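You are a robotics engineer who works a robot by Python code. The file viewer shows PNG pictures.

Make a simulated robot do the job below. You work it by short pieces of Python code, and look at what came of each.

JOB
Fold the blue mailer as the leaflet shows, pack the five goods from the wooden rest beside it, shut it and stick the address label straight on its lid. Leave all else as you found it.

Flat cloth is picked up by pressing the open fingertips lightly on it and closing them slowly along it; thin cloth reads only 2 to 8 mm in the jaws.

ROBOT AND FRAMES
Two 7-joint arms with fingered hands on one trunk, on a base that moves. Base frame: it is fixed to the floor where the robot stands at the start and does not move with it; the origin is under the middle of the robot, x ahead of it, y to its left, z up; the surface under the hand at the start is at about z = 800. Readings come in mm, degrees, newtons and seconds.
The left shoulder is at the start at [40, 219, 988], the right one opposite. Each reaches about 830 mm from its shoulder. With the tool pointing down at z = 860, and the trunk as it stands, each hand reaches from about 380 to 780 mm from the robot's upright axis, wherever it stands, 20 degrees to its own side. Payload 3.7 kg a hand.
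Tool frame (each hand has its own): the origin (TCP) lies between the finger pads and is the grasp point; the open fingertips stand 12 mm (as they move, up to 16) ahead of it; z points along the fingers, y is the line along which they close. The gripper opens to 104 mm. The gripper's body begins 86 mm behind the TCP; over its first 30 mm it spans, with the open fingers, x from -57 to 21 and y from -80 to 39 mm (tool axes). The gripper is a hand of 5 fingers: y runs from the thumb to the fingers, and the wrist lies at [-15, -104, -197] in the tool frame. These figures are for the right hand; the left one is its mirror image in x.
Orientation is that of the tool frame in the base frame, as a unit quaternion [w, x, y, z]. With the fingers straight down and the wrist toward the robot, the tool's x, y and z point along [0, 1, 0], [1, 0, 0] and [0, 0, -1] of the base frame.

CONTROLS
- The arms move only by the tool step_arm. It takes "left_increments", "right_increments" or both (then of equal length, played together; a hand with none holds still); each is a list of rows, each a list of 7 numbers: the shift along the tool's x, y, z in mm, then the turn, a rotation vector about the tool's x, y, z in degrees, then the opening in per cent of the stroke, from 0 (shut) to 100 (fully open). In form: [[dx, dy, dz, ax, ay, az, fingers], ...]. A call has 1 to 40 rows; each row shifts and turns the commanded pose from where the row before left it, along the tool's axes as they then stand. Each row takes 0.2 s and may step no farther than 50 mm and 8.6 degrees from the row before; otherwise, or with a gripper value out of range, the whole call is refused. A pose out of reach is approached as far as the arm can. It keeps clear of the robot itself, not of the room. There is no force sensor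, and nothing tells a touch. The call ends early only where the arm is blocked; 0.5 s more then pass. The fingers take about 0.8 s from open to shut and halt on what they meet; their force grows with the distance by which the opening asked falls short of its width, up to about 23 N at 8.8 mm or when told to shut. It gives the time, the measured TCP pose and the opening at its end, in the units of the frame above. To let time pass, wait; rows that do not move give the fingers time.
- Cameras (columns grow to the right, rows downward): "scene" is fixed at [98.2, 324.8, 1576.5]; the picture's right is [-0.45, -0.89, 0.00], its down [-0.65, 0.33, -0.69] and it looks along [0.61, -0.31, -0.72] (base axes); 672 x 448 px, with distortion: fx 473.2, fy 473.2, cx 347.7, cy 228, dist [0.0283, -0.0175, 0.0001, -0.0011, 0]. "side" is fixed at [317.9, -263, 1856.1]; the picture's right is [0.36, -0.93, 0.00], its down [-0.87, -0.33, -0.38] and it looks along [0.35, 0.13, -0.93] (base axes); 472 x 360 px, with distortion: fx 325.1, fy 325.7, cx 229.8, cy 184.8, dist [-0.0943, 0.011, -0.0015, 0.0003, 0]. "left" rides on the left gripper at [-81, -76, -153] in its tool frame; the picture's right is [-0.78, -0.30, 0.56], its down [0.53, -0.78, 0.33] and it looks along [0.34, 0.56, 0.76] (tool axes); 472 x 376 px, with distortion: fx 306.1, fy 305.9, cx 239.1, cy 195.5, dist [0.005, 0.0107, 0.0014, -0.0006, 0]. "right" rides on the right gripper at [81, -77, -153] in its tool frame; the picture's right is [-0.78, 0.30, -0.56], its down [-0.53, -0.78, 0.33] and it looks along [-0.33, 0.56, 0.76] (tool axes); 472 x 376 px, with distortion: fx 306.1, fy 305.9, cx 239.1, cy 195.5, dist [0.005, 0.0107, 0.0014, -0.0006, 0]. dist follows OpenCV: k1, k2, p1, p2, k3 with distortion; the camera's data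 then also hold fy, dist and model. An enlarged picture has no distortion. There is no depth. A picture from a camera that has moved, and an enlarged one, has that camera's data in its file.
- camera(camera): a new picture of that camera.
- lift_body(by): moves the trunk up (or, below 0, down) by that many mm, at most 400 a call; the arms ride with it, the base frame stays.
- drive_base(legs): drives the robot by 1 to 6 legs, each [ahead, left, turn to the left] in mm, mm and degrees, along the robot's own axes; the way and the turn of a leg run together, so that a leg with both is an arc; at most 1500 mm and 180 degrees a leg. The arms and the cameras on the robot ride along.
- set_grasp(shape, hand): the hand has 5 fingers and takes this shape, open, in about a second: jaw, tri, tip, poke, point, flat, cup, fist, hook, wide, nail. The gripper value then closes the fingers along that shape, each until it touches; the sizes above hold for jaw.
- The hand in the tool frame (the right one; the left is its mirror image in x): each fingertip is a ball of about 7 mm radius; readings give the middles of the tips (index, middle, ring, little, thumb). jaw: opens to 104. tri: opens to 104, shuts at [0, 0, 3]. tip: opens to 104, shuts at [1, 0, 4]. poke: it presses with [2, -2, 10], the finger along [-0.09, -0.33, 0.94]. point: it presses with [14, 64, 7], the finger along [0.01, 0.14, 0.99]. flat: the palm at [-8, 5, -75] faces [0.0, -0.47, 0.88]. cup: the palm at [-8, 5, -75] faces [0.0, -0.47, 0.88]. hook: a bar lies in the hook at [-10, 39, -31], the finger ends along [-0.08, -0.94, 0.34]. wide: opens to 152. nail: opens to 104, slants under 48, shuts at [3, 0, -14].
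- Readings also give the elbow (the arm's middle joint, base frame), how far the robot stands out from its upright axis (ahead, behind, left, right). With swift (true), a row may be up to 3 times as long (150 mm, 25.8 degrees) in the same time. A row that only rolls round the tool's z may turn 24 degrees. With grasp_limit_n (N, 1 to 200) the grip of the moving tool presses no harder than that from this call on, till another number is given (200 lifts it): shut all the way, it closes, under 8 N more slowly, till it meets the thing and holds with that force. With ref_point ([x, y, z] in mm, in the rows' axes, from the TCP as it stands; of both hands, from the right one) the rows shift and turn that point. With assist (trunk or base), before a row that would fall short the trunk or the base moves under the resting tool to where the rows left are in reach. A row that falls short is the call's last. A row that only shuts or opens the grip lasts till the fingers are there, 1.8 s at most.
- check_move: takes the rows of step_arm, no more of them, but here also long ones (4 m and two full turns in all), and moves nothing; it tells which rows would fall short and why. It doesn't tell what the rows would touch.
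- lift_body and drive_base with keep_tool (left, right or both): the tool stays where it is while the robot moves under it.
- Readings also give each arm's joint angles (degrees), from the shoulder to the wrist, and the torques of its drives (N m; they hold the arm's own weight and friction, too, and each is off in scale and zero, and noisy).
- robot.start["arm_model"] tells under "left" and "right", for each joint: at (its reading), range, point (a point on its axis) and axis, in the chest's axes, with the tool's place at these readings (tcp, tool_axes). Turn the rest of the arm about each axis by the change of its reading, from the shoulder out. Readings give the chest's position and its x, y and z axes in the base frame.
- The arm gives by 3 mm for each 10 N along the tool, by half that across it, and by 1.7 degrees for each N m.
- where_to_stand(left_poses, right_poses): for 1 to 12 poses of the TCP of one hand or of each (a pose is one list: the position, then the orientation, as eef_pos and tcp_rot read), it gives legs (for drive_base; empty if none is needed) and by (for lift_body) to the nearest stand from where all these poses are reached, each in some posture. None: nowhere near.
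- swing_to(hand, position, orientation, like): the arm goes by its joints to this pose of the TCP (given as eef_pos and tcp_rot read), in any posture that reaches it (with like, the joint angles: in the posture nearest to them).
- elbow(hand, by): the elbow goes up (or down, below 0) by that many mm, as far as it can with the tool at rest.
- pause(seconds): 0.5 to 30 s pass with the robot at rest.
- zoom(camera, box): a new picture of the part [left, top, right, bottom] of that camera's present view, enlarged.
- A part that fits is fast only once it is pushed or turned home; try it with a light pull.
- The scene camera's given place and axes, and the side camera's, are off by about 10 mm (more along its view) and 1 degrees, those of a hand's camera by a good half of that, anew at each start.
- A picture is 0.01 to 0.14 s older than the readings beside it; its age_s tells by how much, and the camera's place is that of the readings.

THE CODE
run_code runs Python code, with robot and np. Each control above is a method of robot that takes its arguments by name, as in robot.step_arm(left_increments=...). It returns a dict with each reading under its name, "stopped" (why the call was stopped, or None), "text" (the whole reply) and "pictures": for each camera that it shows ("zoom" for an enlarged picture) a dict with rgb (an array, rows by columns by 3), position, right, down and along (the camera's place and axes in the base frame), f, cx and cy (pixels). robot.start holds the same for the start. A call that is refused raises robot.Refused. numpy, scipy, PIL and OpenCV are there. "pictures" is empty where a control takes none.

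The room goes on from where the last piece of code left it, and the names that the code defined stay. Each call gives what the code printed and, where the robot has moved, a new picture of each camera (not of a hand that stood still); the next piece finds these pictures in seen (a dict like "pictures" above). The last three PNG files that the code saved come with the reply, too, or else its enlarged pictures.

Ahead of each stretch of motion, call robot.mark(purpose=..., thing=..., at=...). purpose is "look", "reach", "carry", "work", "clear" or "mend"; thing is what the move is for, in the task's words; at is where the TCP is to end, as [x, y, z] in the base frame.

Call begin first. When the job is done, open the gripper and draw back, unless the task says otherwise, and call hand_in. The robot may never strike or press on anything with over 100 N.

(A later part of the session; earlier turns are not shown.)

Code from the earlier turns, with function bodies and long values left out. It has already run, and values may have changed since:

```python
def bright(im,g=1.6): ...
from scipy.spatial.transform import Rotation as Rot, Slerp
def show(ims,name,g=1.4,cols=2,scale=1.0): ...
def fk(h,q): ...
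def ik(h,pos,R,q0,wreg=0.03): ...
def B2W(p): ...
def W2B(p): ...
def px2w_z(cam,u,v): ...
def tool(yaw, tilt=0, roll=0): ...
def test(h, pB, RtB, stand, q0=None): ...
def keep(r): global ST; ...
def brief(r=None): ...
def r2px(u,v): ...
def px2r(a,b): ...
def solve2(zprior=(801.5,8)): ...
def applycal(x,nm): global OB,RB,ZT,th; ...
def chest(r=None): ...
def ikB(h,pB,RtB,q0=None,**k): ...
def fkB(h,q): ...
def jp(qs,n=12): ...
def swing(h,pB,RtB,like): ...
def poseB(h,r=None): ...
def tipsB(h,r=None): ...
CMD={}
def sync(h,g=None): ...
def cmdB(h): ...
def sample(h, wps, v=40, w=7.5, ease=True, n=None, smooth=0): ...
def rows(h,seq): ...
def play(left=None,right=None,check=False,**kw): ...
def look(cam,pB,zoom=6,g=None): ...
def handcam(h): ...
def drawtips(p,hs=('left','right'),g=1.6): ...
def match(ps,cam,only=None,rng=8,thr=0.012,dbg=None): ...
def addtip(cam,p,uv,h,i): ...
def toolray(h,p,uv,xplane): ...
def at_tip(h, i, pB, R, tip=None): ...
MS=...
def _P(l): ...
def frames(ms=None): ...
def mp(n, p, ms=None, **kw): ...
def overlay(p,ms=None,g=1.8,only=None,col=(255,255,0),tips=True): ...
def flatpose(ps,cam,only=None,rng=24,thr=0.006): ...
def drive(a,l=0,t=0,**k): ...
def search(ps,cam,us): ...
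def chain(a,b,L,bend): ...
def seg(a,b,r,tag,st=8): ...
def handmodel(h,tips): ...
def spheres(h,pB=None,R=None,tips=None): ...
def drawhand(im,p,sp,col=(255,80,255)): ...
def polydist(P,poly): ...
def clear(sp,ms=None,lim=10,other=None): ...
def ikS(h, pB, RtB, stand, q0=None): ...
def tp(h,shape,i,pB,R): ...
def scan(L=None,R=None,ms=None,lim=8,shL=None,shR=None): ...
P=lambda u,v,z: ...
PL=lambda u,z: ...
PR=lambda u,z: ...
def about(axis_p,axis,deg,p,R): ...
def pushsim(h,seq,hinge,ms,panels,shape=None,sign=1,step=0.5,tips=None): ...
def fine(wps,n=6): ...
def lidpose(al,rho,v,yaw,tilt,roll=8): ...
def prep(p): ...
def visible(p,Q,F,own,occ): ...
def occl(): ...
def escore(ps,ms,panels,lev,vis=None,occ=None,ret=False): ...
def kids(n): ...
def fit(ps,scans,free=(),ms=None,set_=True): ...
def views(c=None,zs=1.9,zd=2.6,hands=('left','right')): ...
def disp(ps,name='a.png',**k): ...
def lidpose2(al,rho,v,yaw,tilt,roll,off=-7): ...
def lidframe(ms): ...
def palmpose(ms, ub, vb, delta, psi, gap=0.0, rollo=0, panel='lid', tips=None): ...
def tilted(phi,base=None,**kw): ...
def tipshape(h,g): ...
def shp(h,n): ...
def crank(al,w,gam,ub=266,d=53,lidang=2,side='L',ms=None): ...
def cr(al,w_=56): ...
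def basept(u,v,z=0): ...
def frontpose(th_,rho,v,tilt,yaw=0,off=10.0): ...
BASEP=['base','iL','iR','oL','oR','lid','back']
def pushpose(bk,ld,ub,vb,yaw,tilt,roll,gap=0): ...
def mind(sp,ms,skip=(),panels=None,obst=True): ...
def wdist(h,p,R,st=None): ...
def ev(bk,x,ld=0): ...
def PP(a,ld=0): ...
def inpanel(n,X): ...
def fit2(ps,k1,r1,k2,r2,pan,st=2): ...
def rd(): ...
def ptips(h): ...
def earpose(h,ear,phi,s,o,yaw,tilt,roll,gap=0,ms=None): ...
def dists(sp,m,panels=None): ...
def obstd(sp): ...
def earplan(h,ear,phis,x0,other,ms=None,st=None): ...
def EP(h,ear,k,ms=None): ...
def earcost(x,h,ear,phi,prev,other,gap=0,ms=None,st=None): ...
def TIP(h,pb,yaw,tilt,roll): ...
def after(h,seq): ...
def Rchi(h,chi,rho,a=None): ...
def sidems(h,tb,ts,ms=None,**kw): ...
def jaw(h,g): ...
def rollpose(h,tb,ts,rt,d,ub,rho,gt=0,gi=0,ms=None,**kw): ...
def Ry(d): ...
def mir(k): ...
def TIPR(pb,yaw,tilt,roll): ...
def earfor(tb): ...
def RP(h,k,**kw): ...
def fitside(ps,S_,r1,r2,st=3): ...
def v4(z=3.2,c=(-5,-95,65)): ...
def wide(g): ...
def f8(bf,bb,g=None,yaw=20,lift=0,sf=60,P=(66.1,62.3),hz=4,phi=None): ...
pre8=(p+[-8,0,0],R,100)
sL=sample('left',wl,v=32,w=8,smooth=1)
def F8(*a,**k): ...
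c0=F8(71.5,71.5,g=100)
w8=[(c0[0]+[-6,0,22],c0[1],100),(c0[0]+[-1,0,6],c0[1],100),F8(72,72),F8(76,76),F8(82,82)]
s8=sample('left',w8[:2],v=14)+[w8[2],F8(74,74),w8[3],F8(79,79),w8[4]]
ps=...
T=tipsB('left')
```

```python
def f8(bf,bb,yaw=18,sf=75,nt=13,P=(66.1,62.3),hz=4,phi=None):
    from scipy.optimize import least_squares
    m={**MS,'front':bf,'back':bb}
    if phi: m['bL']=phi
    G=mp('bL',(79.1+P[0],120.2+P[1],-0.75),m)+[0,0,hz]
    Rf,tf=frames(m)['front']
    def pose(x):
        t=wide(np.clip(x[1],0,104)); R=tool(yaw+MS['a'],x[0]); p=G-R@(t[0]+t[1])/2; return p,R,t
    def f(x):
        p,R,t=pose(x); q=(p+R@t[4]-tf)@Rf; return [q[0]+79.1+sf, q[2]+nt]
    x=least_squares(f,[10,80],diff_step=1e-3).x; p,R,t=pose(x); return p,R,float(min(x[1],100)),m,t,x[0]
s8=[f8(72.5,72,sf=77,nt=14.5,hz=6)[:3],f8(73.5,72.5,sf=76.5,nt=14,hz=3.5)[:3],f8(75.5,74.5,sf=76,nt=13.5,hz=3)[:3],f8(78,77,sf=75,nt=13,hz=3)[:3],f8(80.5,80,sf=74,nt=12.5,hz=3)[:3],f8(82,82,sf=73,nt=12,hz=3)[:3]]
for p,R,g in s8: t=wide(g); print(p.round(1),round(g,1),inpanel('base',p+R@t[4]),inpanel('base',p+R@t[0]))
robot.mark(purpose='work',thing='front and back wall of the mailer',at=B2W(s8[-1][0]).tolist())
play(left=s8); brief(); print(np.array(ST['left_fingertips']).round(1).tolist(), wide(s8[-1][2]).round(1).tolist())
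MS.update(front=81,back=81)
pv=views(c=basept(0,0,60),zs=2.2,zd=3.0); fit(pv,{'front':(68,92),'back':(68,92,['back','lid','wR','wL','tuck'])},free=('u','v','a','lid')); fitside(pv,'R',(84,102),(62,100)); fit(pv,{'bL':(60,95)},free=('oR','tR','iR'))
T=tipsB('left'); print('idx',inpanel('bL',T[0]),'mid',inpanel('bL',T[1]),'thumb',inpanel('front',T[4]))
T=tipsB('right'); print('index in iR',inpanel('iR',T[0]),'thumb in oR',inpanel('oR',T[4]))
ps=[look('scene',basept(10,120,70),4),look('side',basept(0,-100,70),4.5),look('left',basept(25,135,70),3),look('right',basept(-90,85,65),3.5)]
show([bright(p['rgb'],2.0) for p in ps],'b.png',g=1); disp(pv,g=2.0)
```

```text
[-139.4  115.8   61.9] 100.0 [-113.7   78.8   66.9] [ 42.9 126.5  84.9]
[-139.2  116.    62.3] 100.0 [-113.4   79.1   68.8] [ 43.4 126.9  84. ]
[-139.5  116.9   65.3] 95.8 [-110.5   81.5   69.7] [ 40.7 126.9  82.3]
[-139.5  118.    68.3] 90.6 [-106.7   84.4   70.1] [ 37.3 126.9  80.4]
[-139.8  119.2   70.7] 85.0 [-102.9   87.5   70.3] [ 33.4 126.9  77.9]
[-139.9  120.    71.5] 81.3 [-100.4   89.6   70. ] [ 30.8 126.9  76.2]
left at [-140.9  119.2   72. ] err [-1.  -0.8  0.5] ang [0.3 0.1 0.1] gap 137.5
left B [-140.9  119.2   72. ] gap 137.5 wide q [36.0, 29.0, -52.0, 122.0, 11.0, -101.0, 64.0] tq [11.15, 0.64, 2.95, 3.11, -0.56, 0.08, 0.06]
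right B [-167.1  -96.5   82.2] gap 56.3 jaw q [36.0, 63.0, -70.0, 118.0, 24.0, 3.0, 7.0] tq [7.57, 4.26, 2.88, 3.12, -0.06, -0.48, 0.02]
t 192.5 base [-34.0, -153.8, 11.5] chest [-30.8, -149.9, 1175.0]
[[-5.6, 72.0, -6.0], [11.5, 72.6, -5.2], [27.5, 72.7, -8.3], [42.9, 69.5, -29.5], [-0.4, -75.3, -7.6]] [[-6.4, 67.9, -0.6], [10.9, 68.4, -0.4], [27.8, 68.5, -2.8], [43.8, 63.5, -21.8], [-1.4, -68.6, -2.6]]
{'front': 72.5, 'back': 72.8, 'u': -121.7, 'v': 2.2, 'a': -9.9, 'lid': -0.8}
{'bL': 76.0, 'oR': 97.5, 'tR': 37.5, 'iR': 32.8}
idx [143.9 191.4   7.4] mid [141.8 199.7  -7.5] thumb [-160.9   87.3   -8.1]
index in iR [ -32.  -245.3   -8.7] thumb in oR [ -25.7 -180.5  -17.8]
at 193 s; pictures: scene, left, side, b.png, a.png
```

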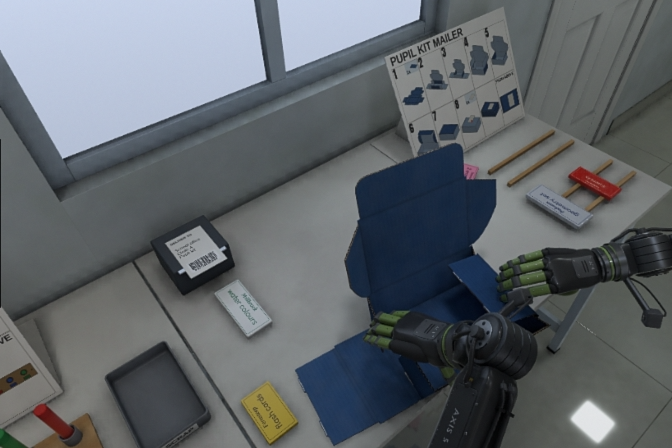

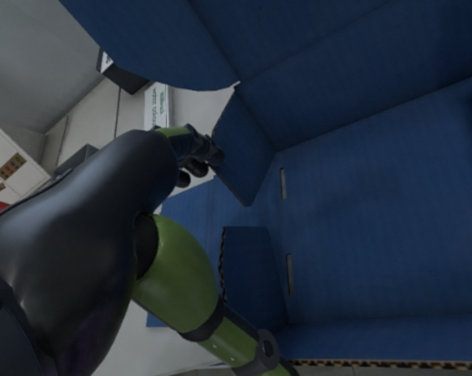

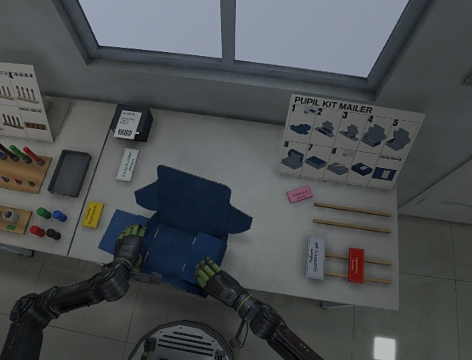

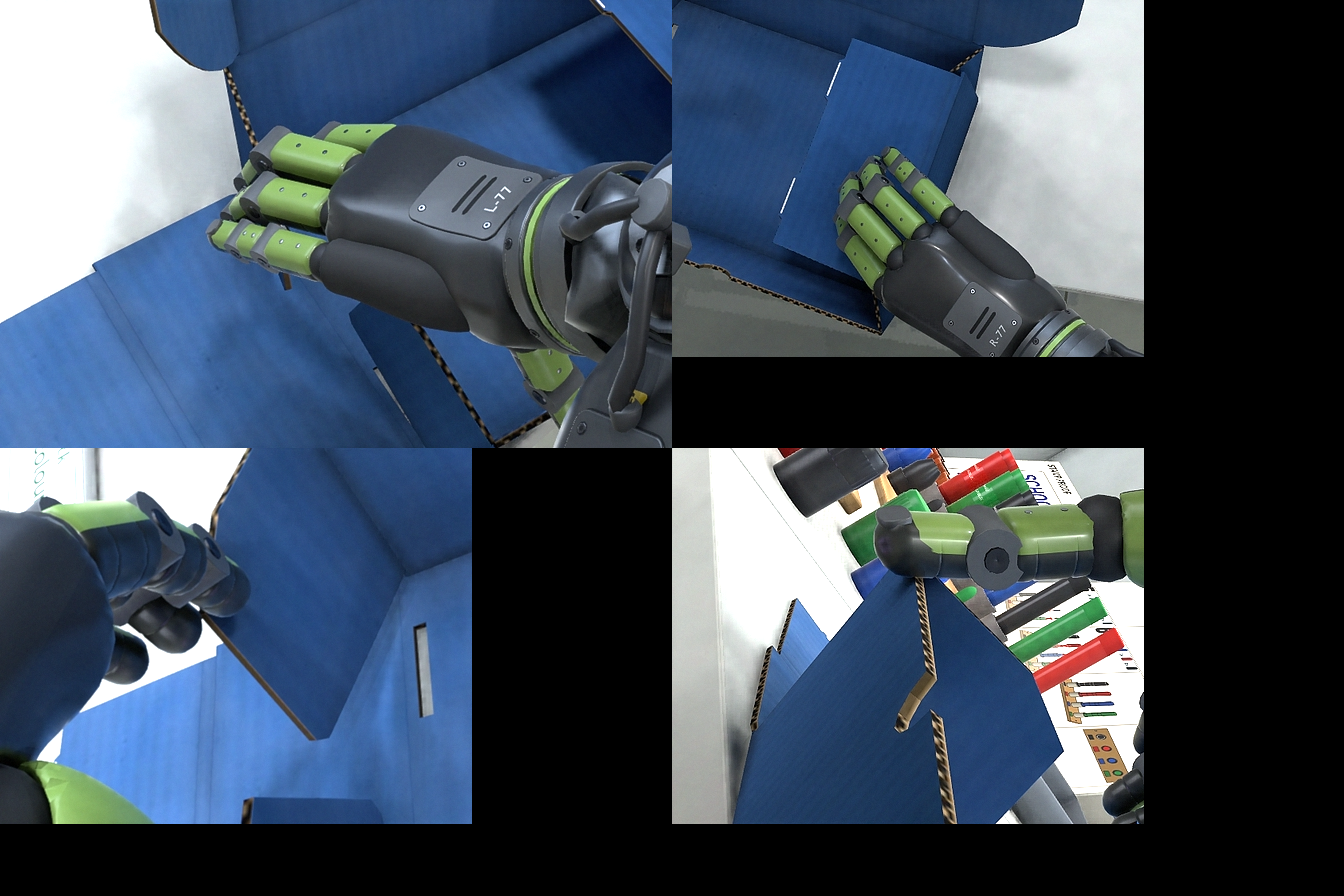

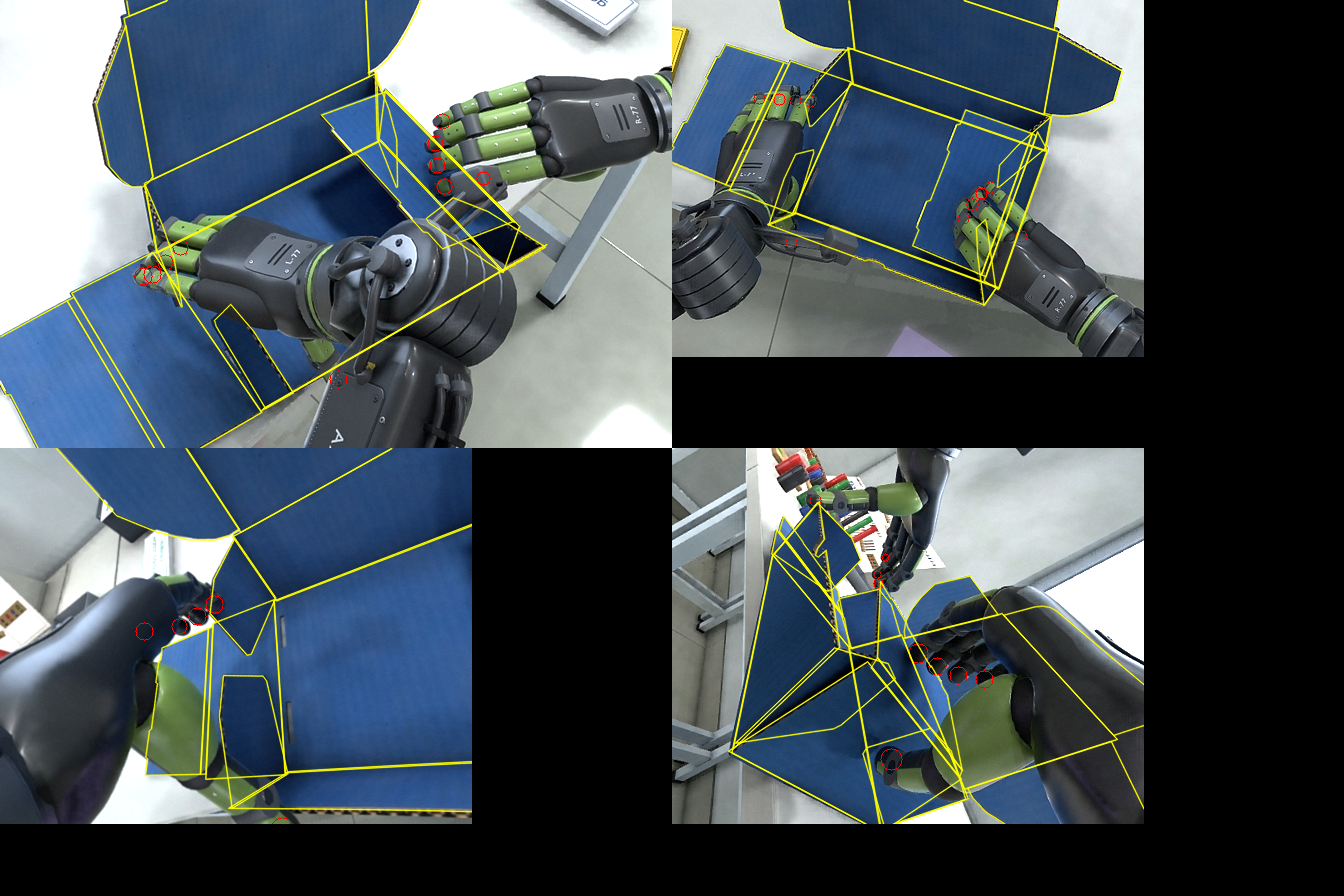

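```python
keep(robot.pause(seconds=0.5)); print(ST['left_finger_gap'],np.array(ST['left_fingertips']).round(1).tolist())
TW=np.array(ST['left_fingertips'],float)
def f9(bb,yaw,tilt,roll,t,P=(67.5,59.5),hz=4.5,phi=None,bf=None):
    m={**MS,'back':bb}
    if phi: m['bL']=phi
    if bf: m['front']=bf
    G=mp('bL',(79.1+P[0],120.2+P[1],-0.75),m)+[0,0,hz]; R=tool(yaw+MS['a'],tilt,roll); return G-R@(t[0]+t[1])/2,R,m
for yaw,roll in((18,0),(26,0),(26,15),(26,-15),(22,20),(22,-20),(32,0),(32,12)):
    for bb,tilt in((72.5,-2),(90,0)):
        p,R,m=f9(bb,yaw,tilt,roll,TW); F_=frames(m); e=lambda X,n:((X-F_[n][1])@F_[n][0]).round(1)
        print(yaw,roll,bb,'idx',e(p+R@TW[0],'bL'),'mid',e(p+R@TW[1],'bL'),'th',e(p+R@TW[4],'base'),ikB('left',p,R)[0].round(0),{k:v for k,v in clear(spheres('left',p,R,TW),m,12,spheres('right')).items() if k[:2]!='bL'})
```

```text
134.1 [[-6.3, 71.2, -6.3], [10.7, 73.4, -6.1], [26.9, 69.9, -6.8], [42.9, 65.7, -25.5], [0.7, -70.7, -5.8]]
18 0 72.5 idx [151.5 177.5   7.4] mid [150.3 184.5  -8.2] th [-91.2  89.   90.1] [  43.   28.  -52.  116.   21. -101.   63.] {'front:t3': 10.4}
18 0 90 idx [151.2 176.1   7. ] mid [151.  183.3  -8.5] th [-114.2   89.    70.9] [  38.   30.  -53.  121.   16. -101.   65.] {'front:t3': 2.2}
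26 0 72.5 idx [151.8 176.6   6.8] mid [149.9 185.5  -7.7] th [-83.5  70.6  90.1] [  45.   25.  -55.  113.   19. -106.   72.] {}
26 0 90 idx [151.2 175.1   6.5] mid [151.  184.3  -8. ] th [-106.5   70.5   70.9] [  40.   26.  -56.  118.   13. -106.   73.] {'front:t2': 8.7, 'front:t3': -5.1}
26 15 72.5 idx [149.7 176.1   6.5] mid [152.1 185.9  -7.4] th [-83.6  70.7  89.7] [  61.   22.  -74.  106.   28. -113.   77.] {}
26 15 90 idx [149.  175.2   6.3] mid [153.2 184.2  -7.8] th [-106.6   70.7   70.5] [  59.   24.  -77.  111.   25. -114.   81.] {'front:t2': 5.3, 'front:t3': -4.9}
26 -15 72.5 idx [153.9 177.3   6.7] mid [147.9 184.7  -7.5] th [-83.5  70.5  90.5] [ 34.  28. -43. 119.  19. -94.  72.] {}
26 -15 90 idx [153.4 175.3   6.2] mid [148.8 184.1  -7.7] th [-106.5   70.5   71.3] [ 29.  30. -45. 123.  14. -93.  74.] {'front:t2': 10.8, 'front:t3': -5.2}
22 20 72.5 idx [148.8 176.5   6.6] mid [153.  185.5  -7.4] th [-87.8  79.9  89.6] [  64.   22.  -78.  105.   29. -113.   74.] {}
22 20 90 idx [148.3 175.9   6.4] mid [153.9 183.5  -7.9] th [-110.8   79.8   70.4] [  61.   24.  -81.  110.   26. -114.   78.] {'front:t2': 5.7, 'front:t3': -0.9}
22 -20 72.5 idx [154.4 178.1   6.8] mid [147.4 183.9  -7.7] th [-87.6  79.6  90.6] [ 30.  31. -39. 120.  24. -87.  69.] {}
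22 -20 90 idx [154.1 175.9   6.3] mid [148.1 183.5  -7.8] th [-110.7   79.6   71.4] [ 25.  34. -41. 125.  19. -84.  72.] {'front:t3': -1.3}
32 0 72.5 idx [152.1 175.9   6.3] mid [149.7 186.2  -7.2] th [-76.1  57.6  90.1] [  48.   23.  -58.  111.   19. -110.   79.] {}
32 0 90 idx [151.2 174.3   5.9] mid [151.  185.1  -7.4] th [-99.1  57.5  70.9] [  43.   24.  -59.  116.   13. -110.   79.] {'front:t2': 7.5, 'front:t3': -7.3}
32 12 72.5 idx [150.4 175.5   6.1] mid [151.4 186.5  -7. ] th [-76.2  57.7  89.8] [  63.   21.  -75.  104.   30. -113.   85.] {}
32 12 90 idx [149.4 174.5   5.8] mid [152.8 184.9  -7.3] th [-99.2  57.6  70.6] [  61.   23.  -78.  109.   27. -114.   89.] {'front:t2': 5.8, 'front:t3': -7.5}
at 193 s; pictures: scene, side
```

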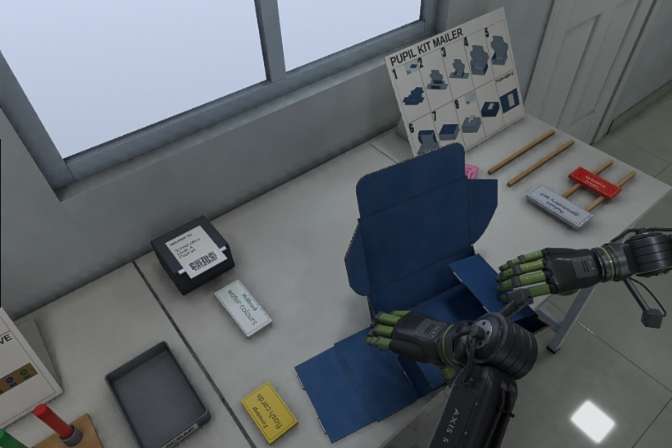

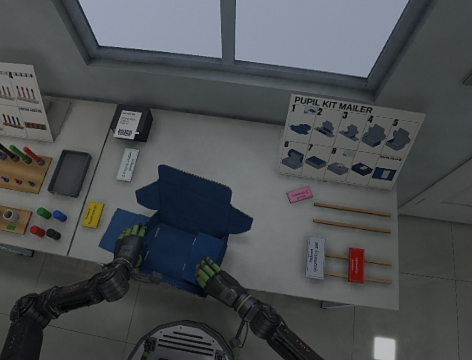

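```python
pv=views(c=basept(0,20,50),zs=2.0,zd=2.8); fit(pv,{'a':(-13,-8,BASEP),'u':(-126,-114,BASEP)},free=('u','v','a')); fit(pv,{'front':(68,84),'back':(66,80,['back','lid','wR','wL','tuck']),'bL':(66,90)},free=('u','v','a','lid','oR','tR','iR'))
T=tipsB('left'); print('idx',inpanel('bL',T[0]),'mid',inpanel('bL',T[1]),'thumb',inpanel('front',T[4]))
T=tipsB('right'); print('index in iR',inpanel('iR',T[0]),'thumb in oR',inpanel('oR',T[4]))
disp(pv,g=2.0)
```

```text
{'a': -14.2, 'u': -115.9, 'v': 0.4}
{'front': 74.5, 'back': 73.0, 'bL': 75.5, 'u': -115.8, 'v': -0.2, 'a': -14.0, 'lid': -0.2, 'oR': 96.0, 'tR': 40.2, 'iR': 33.2}
idx [139.9 206.6  10.3] mid [138.6 215.   -4.6] thumb [-161.6   82.8  -19.4]
index in iR [ -32.6 -245.7   -8.9] thumb in oR [ -22.2 -180.5  -17.1]
at 194 s; pictures: a.png
```

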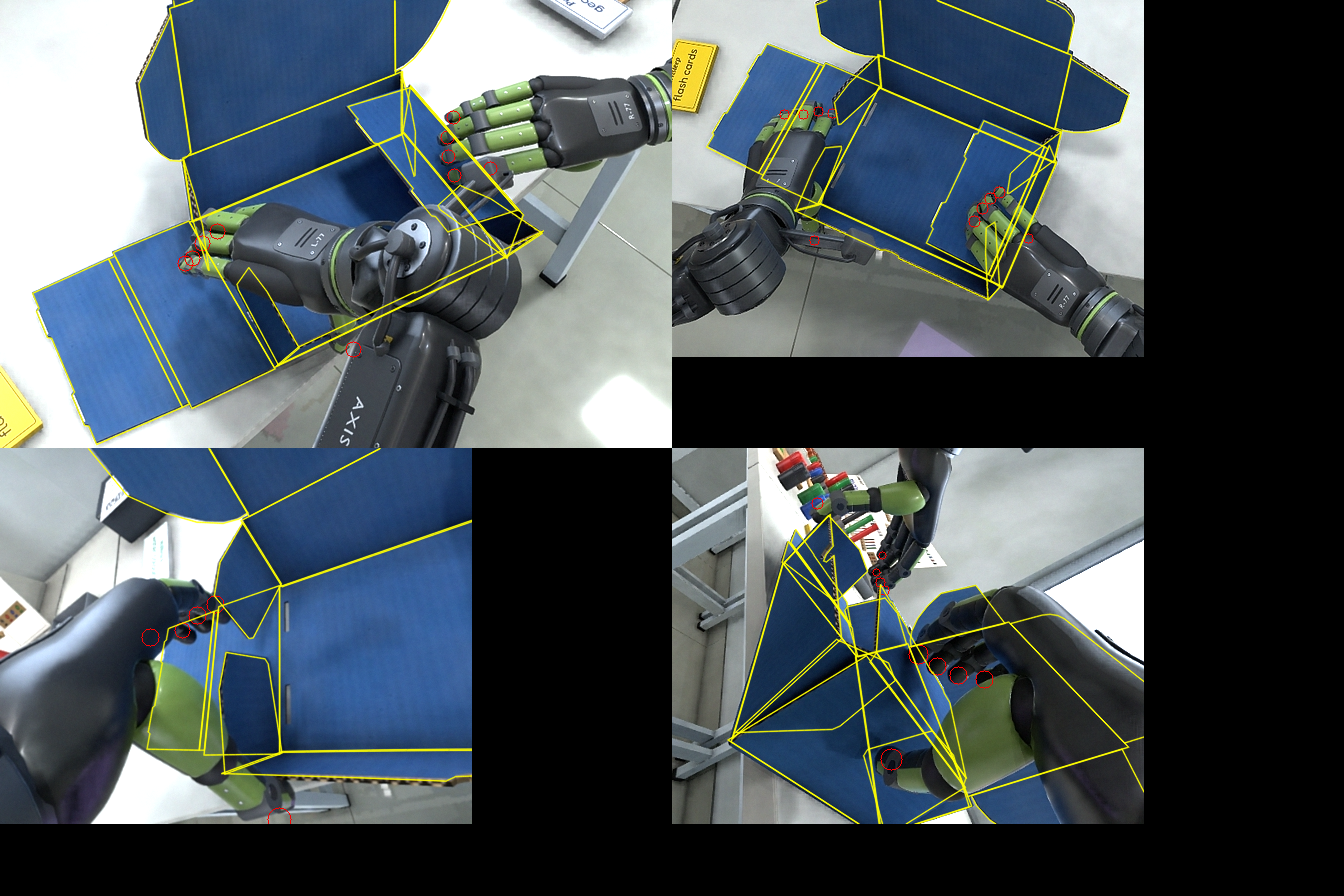

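```python
def fresh():
    r=robot.camera(camera='left')
    if 'left_fingertips' in r: keep(r)
    else: print('no readings',list(r))
fresh(); brief(); print(np.array(ST['left_fingertips']).round(1).tolist())
pv=views(c=basept(0,20,50),zs=2.0,zd=2.8); fit(pv,{'a':(-18,-11,BASEP),'u':(-122,-108,BASEP)},free=('u','v','a')); fit(pv,{'front':(68,84),'back':(66,80,['back','lid','wR','wL','tuck']),'bL':(66,90)},free=('u','v','a','lid','oR','tR','iR'))
T=tipsB('left'); print('idx',inpanel('bL',T[0]),'mid',inpanel('bL',T[1]),'thumb',inpanel('front',T[4]))
T=tipsB('right'); print('index in iR',inpanel('iR',T[0]),'thumb in oR',inpanel('oR',T[4]))
disp(pv,g=2.0)
```

```text
no readings ['stopped', 'text', 'taken', 'pictures']
left B [-141.1  119.1   72.2] gap 134.1 wide q [36.0, 29.0, -52.0, 122.0, 11.0, -101.0, 64.0] tq [11.3, 1.43, 3.3, 2.75, -0.64, 0.09, 0.12]
right B [-166.8  -96.7   81.7] gap 56.6 jaw q [36.0, 63.0, -70.0, 118.0, 24.0, 3.0, 7.0] tq [8.03, 3.96, 3.25, 3.73, -0.1, -0.26, -0.03]
t 193.0 base [-34.1, -153.8, 11.6] chest [-30.8, -149.8, 1175.0]
[[-6.3, 71.2, -6.3], [10.7, 73.4, -6.1], [26.9, 69.9, -6.8], [42.9, 65.7, -25.5], [0.7, -70.7, -5.8]]
{'a': -14.1, 'u': -115.7, 'v': -0.1}
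{'front': 75.2, 'back': 73.5, 'bL': 75.5, 'u': -115.4, 'v': -0.2, 'a': -14.0, 'lid': -1.0, 'oR': 96.2, 'tR': 40.0, 'iR': 33.2}
idx [140.6 206.3  10.3] mid [139.4 214.6  -4.6] thumb [-161.4   82.9  -20.8]
index in iR [ -33.  -245.3   -9. ] thumb in oR [ -22.7 -180.5  -17.4]
at 194 s; pictures: a.png
```

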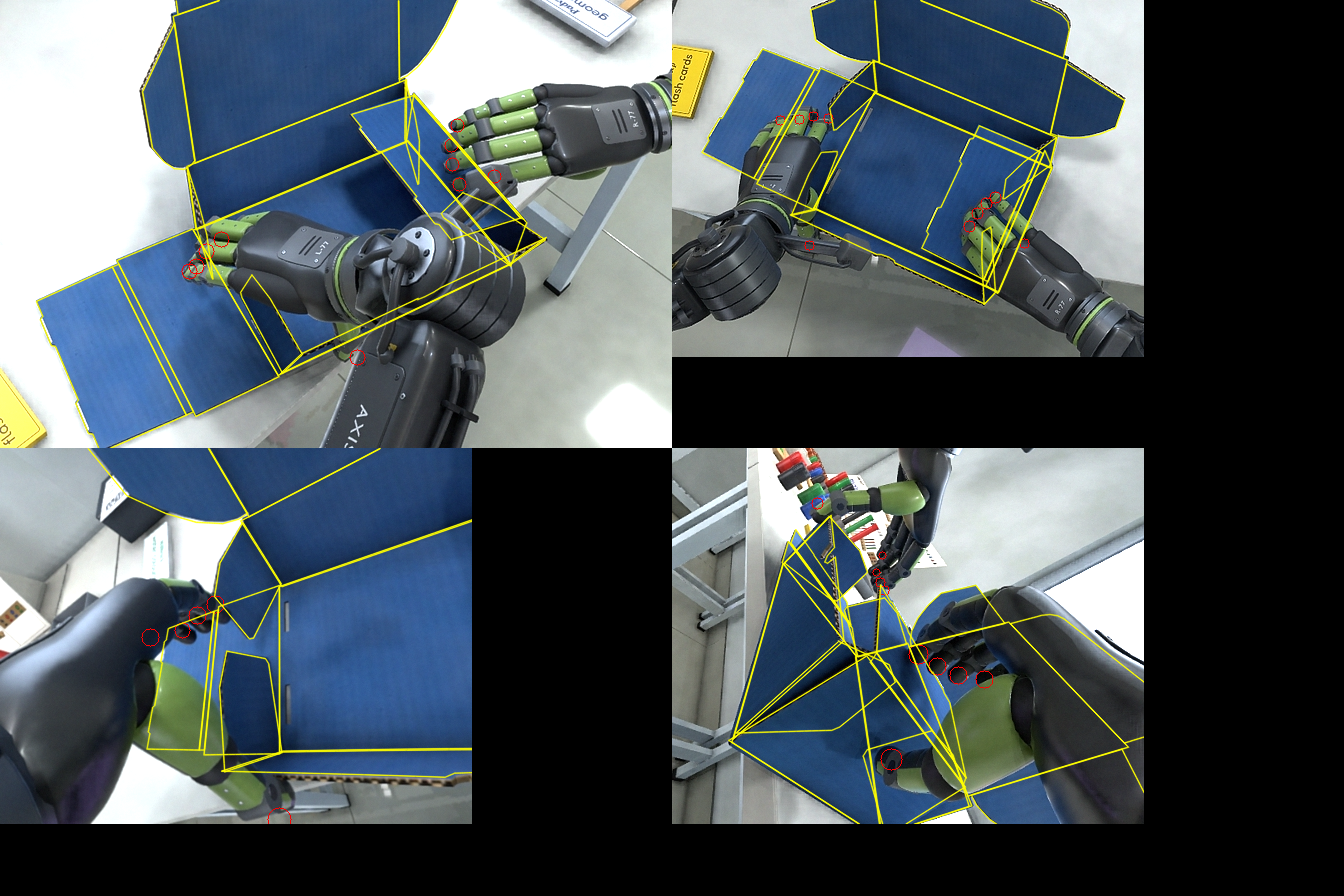

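```python
TW=np.array([[-6.2,70.5,-4.5],[11,71,-4],[27.3,71,-6.5],[43.3,66.5,-25.5],[-0.5,-72,-5]])
pa,Ra,m=f9(73.5,22,-4,-20,TW,hz=12)
print(pa,inpanel('base',pa+Ra@TW[4]),inpanel('bL',pa+Ra@TW[0]),inpanel('bL',pa+Ra@TW[1]),clear(spheres('left',pa,Ra,TW),MS,14,spheres('right')))
p0,R0_,_=cmdB('left'); sl=Slerp([0,1],Rot.from_matrix([R0_,Ra]))
sL=sample('left',[(p0+[-2,0,18],sl(0.3).as_matrix(),86),(pa+[-6,0,4],sl(0.75).as_matrix(),86),(pa,Ra,86)],v=16,w=7,smooth=1)
for p,R,g in sL: print(p.round(0),clear(spheres('left',p,R,TW),MS,8,spheres('right')))
play(left=sL,check=True)
```

```text
[-110.7  106.9   94.1] [-88.   79.5 104. ] [162.  179.3   6.8] [154.2 186.7  -6.6] {'bL:i3': 8.2, 'bL:m3': 4.0, 'bL:r3': 13.2}
[-140.  120.   80.] {}
[-136.  117.   89.] {}
[-126.  112.   94.] {}
[-116.  108.   96.] {'bL:m3': 7.6}
[-111.  107.   94.] {'bL:m3': 4.0}
every row is in reach
left fingertips at the last pose, as now bent (base frame): [[482.0, 64.0, 895.0], [480.0, 80.0, 890.0], [474.0, 94.0, 886.0], [465.0, 114.0, 900.0], [367.0, 27.0, 901.0]]
at 194 s; pictures: scene, left, side
```

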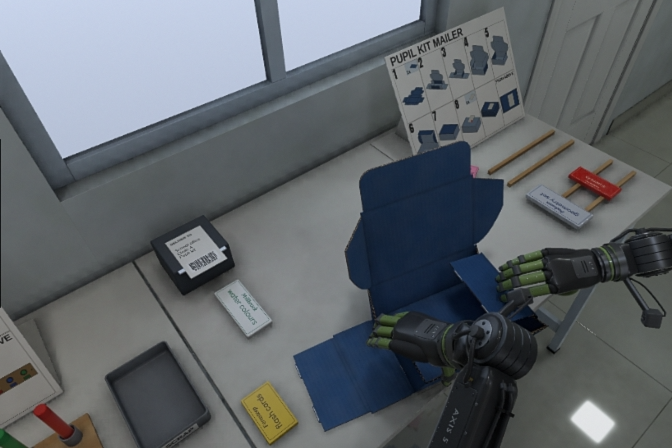

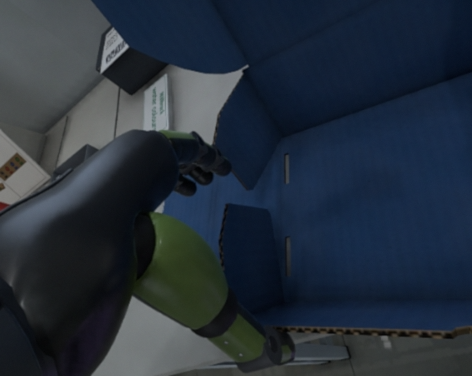

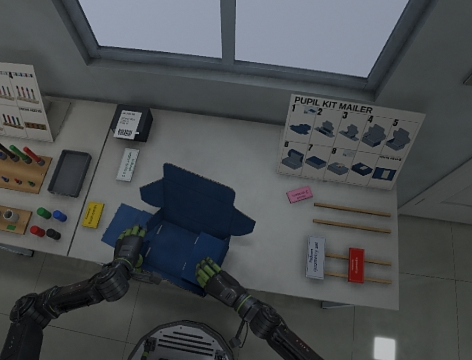

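```python
robot.mark(purpose='mend',thing='back left ear of the mailer',at=B2W(pa).tolist())
play(left=sL); brief(); TW=np.array(ST['left_fingertips'],float); print(TW.round(1).tolist())
ps=[look('scene',basept(10,120,70),4),look('side',basept(0,120,70),4.5),look('left',basept(35,135,78),3),look('right',basept(30,130,80),4)]
fit(ps[:3]+views(c=basept(0,10,60),zs=2.2,zd=3.0),{},free=('u','v','a','front','back','bL'))
T=tipsB('left'); print('idx',inpanel('bL',T[0]),'mid',inpanel('bL',T[1]),'thumb',inpanel('base',T[4]))
show([bright(p['rgb'],2.0) for p in ps],'b.png',g=1); disp(ps,g=2.0,only=['bL','front','fL','back'])
```

```text
left at [-111.9  105.5   92.6] err [-1.2 -1.4 -1.5] ang [-0.1  0.1  0. ] gap 131.0
left B [-111.9  105.5   92.6] gap 131.0 wide q [34.0, 31.0, -37.0, 117.0, 30.0, -87.0, 63.0] tq [10.8, 2.54, 3.19, 3.62, -0.25, 0.35, 0.17]
right B [-168.   -96.3   79.4] gap 56.3 jaw q [36.0, 63.0, -70.0, 118.0, 24.0, 3.0, 7.0] tq [8.06, 2.8, 3.26, 4.17, -0.08, 0.1, 0.05]
t 195.4 base [-34.1, -153.8, 11.5] chest [-30.4, -149.8, 1174.9]
[[-6.4, 71.9, -5.9], [11.0, 73.5, -4.3], [27.4, 73.2, -8.0], [43.1, 66.9, -25.7], [-0.2, -72.7, -5.8]]
{'u': -114.8, 'v': -0.1, 'a': -14.3, 'front': 75.5, 'back': 73.8, 'bL': 75.5}
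idx [161.7 179.4   7.7] mid [153.  185.7  -6.2] thumb [-90.6  77.4 103.3]
at 195 s; pictures: scene, left, side, b.png, a.png
```

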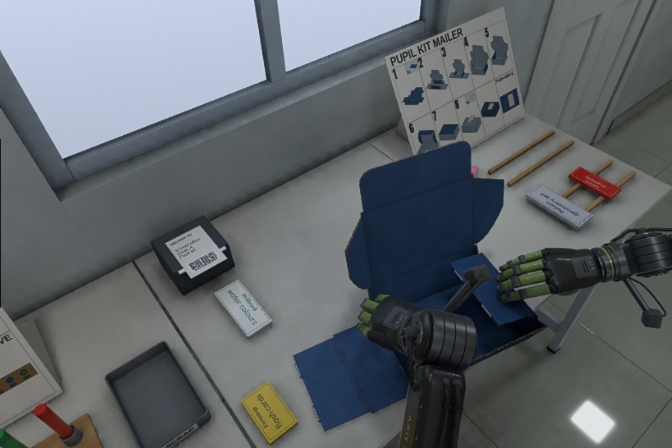

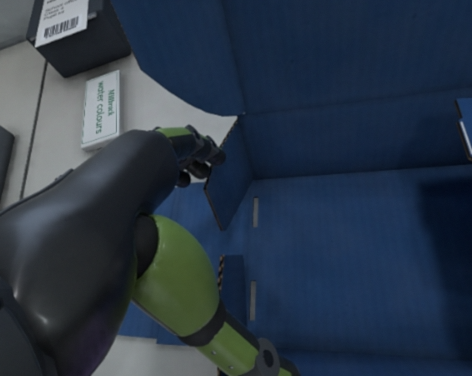

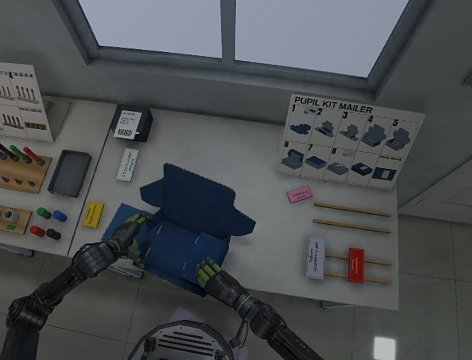

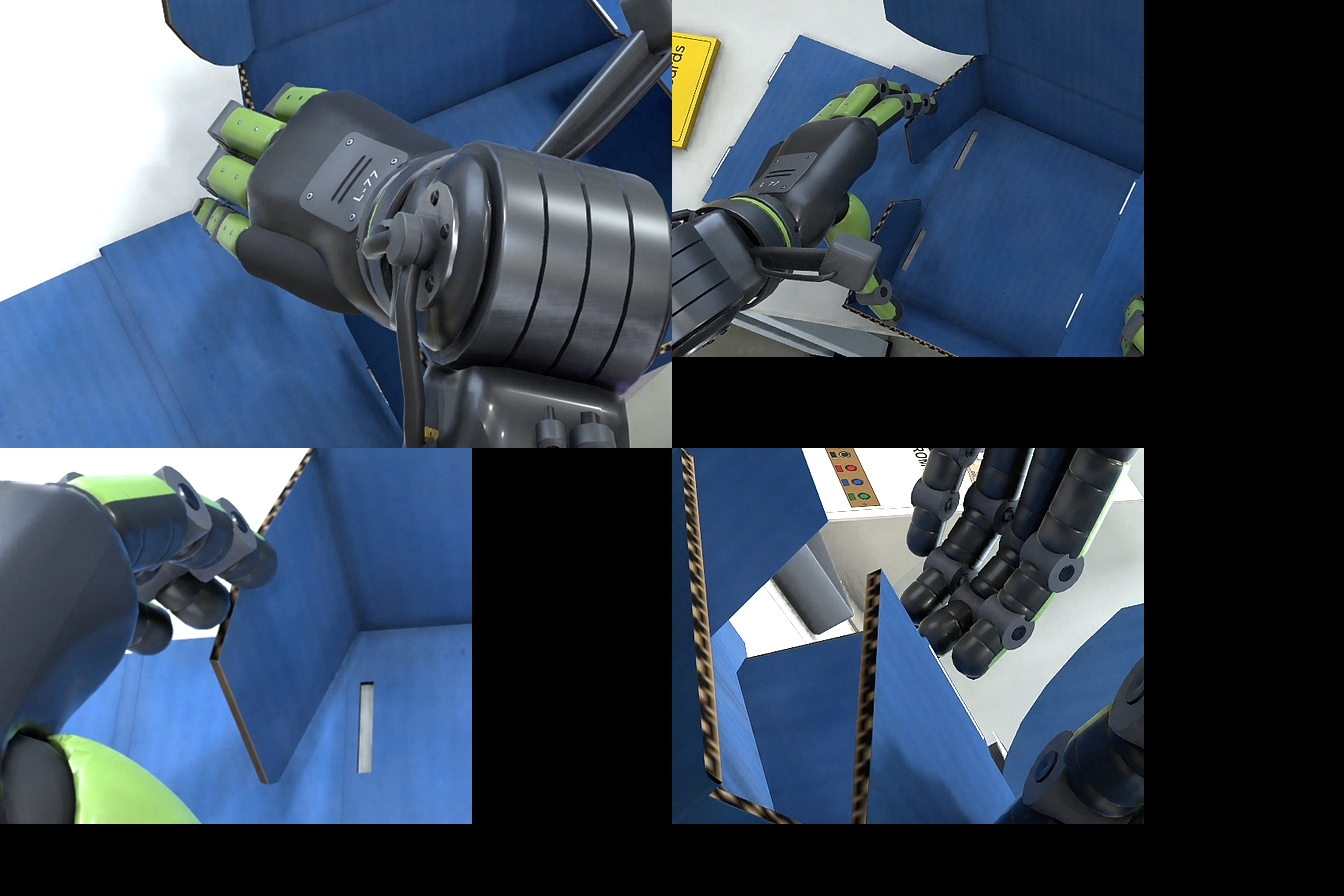

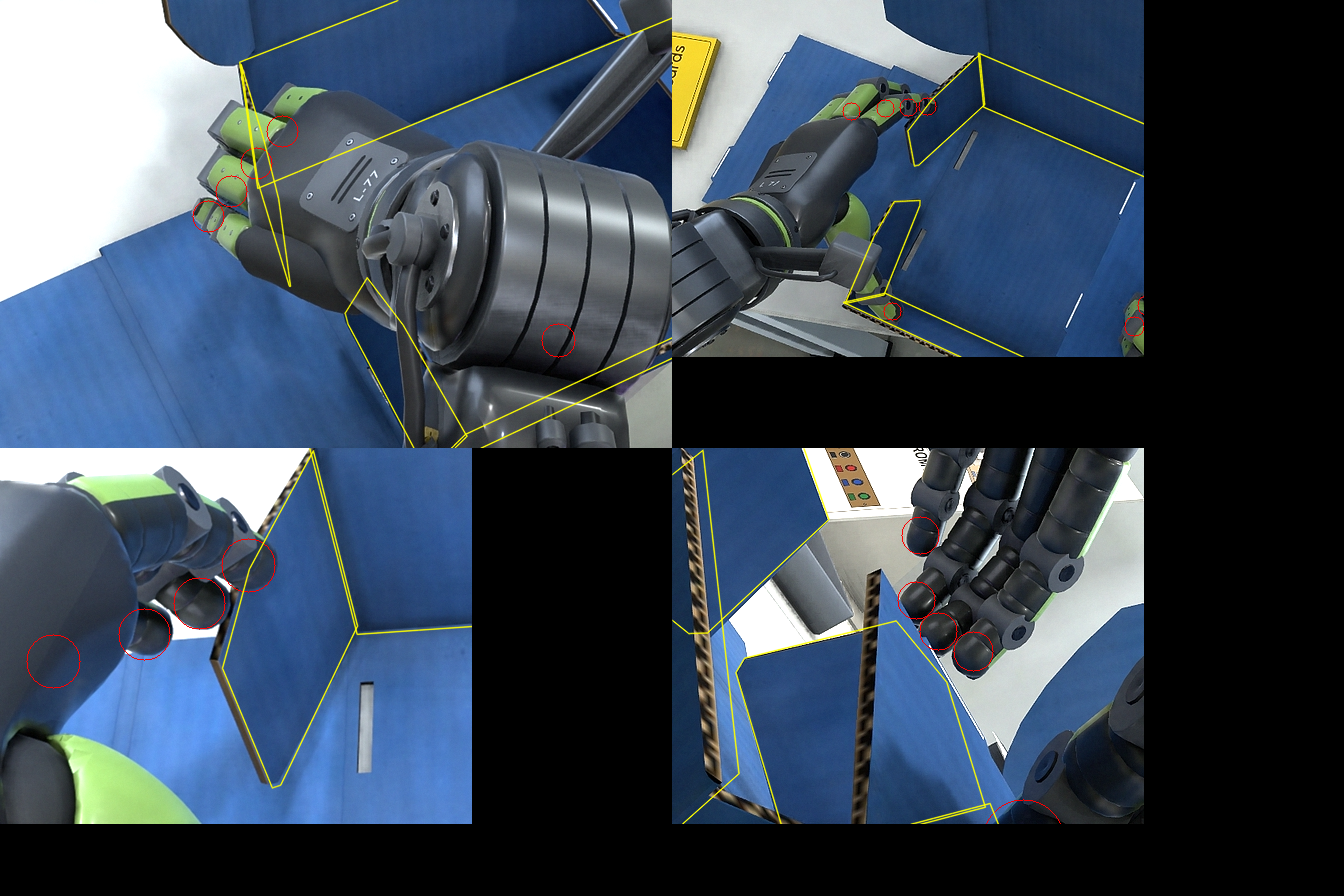

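```python
seq=[(73.8,6),(74.5,2.5),(77,1.5),(80,1),(83,1),(86,0.5),(89,0.5),(91,0)]
sL=[f9(b,22,-4,-20,TW,hz=h)[:2]+(86,) for b,h in seq]
tgt=RP('right',(88.5,80,58,46,-29,60,0,0)); print(tgt[0],tgt[2],cmdB('right')[0],cmdB('right')[2])
sR=sample('right',[tgt],n=5)
for p,R,g in sL: print(p.round(1),inpanel('base',p+R@TW[4]))
print(clear(spheres('left',sL[-1][0],sL[-1][1],TW),{**MS,'back':91},14,spheres('right')))
robot.mark(purpose='work',thing='back wall of the mailer',at=B2W(sL[-1][0]).tolist())
play(left=sL,right=sR); brief(); print(np.array(ST['left_fingertips']).round(1).tolist())
MS.update(back=88)
def state(front=(68,94),back=(68,96),S_='R',r1=(84,102),r2=(62,110),c=(0,0,60)):
    pv=views(c=basept(*c),zs=2.0,zd=2.8); fit(pv,{'front':front,'back':(*back,['back','lid','wR','wL','tuck'])},free=('u','v','a','lid')); fitside(pv,S_,r1,r2); fit(pv,{},free=('o'+S_,'t'+S_,'i'+S_,'bL','fL')); return pv
pv=state()
T=tipsB('left'); print('idx',inpanel('bL',T[0]),'mid',inpanel('bL',T[1]),'thumb',inpanel('base',T[4]))
T=tipsB('right'); print('index in iR',inpanel('iR',T[0]),'thumb in oR',inpanel('oR',T[4]))
ps=[look('scene',basept(0,-90,70),4),look('side',basept(0,-100,70),4.5),look('left',basept(20,135,65),3),look('right',basept(-80,-110,65),2)]
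show([bright(p['rgb'],2.0) for p in ps],'b.png',g=1); disp(pv,g=2.0)
```

```text
[-170.7  -97.3   81.8] 53.97640370581496 [-166.9  -96.5   79.5] 55.009192594513024
[-111.9  106.7   87.2] [-91.   78.8  97.8]
[-112.8  106.9   83.3] [-92.   78.8  93.9]
[-116.2  107.8   80.6] [-95.5  78.8  91.2]
[-120.1  108.8   77.8] [-99.5  78.8  88.4]
[-124.   109.7   75.4] [-103.5   78.8   85.9]
[-127.7  110.7   72.2] [-107.3   78.8   82.8]
[-131.2  111.6   69.3] [-110.9   78.8   79.9]
[-133.5  112.1   66.8] [-113.3   78.8   77.4]
{'front:t3': 5.2, 'bL:i2': 9.3, 'bL:i3': -1.3, 'bL:m2': 10.3, 'bL:m3': -1.6, 'bL:r3': 11.6}
left at [-132.3  112.8   73.6] err [1.2 0.6 6.8] ang [ 0.1 -1.6  0.4] gap 130.7
right at [-171.6  -98.5   82.2] err [-1.  -1.2  0.4] ang [0.  0.1 0.3] gap 57.2
left B [-132.3  112.8   73.6] gap 130.7 wide q [28.0, 33.0, -37.0, 121.0, 26.0, -83.0, 64.0] tq [5.59, 3.24, 0.22, 0.88, 0.69, -0.64, 0.11]
right B [-171.6  -98.5   82.2] gap 57.2 jaw q [17.0, 59.0, -52.0, 120.0, 23.0, 2.0, 3.0] tq [8.09, 4.6, 4.46, 5.76, 0.01, 0.4, -0.01]
t 197.5 base [-34.1, -153.8, 11.5] chest [-32.5, -151.2, 1175.8]
[[-6.4, 71.9, -5.9], [9.7, 72.9, -3.9], [27.4, 73.2, -8.0], [42.8, 67.0, -26.9], [-0.2, -72.7, -5.8]]
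{'front': 74.2, 'back': 90.5, 'u': -113.8, 'v': -0.5, 'a': -14.7, 'lid': 0.8}
{'oR': 90.5, 'tR': 38.0, 'iR': 38.0, 'bL': 75.2, 'fL': 88.8}
idx [158.7 177.6   5. ] mid [151.3 185.9  -6.8] thumb [-114.1   78.5   82.1]
index in iR [ -34.5 -250.6   -8.9] thumb in oR [ -29.3 -180.   -13.1]
at 197 s; pictures: scene, right, left, side, b.png, a.png
```

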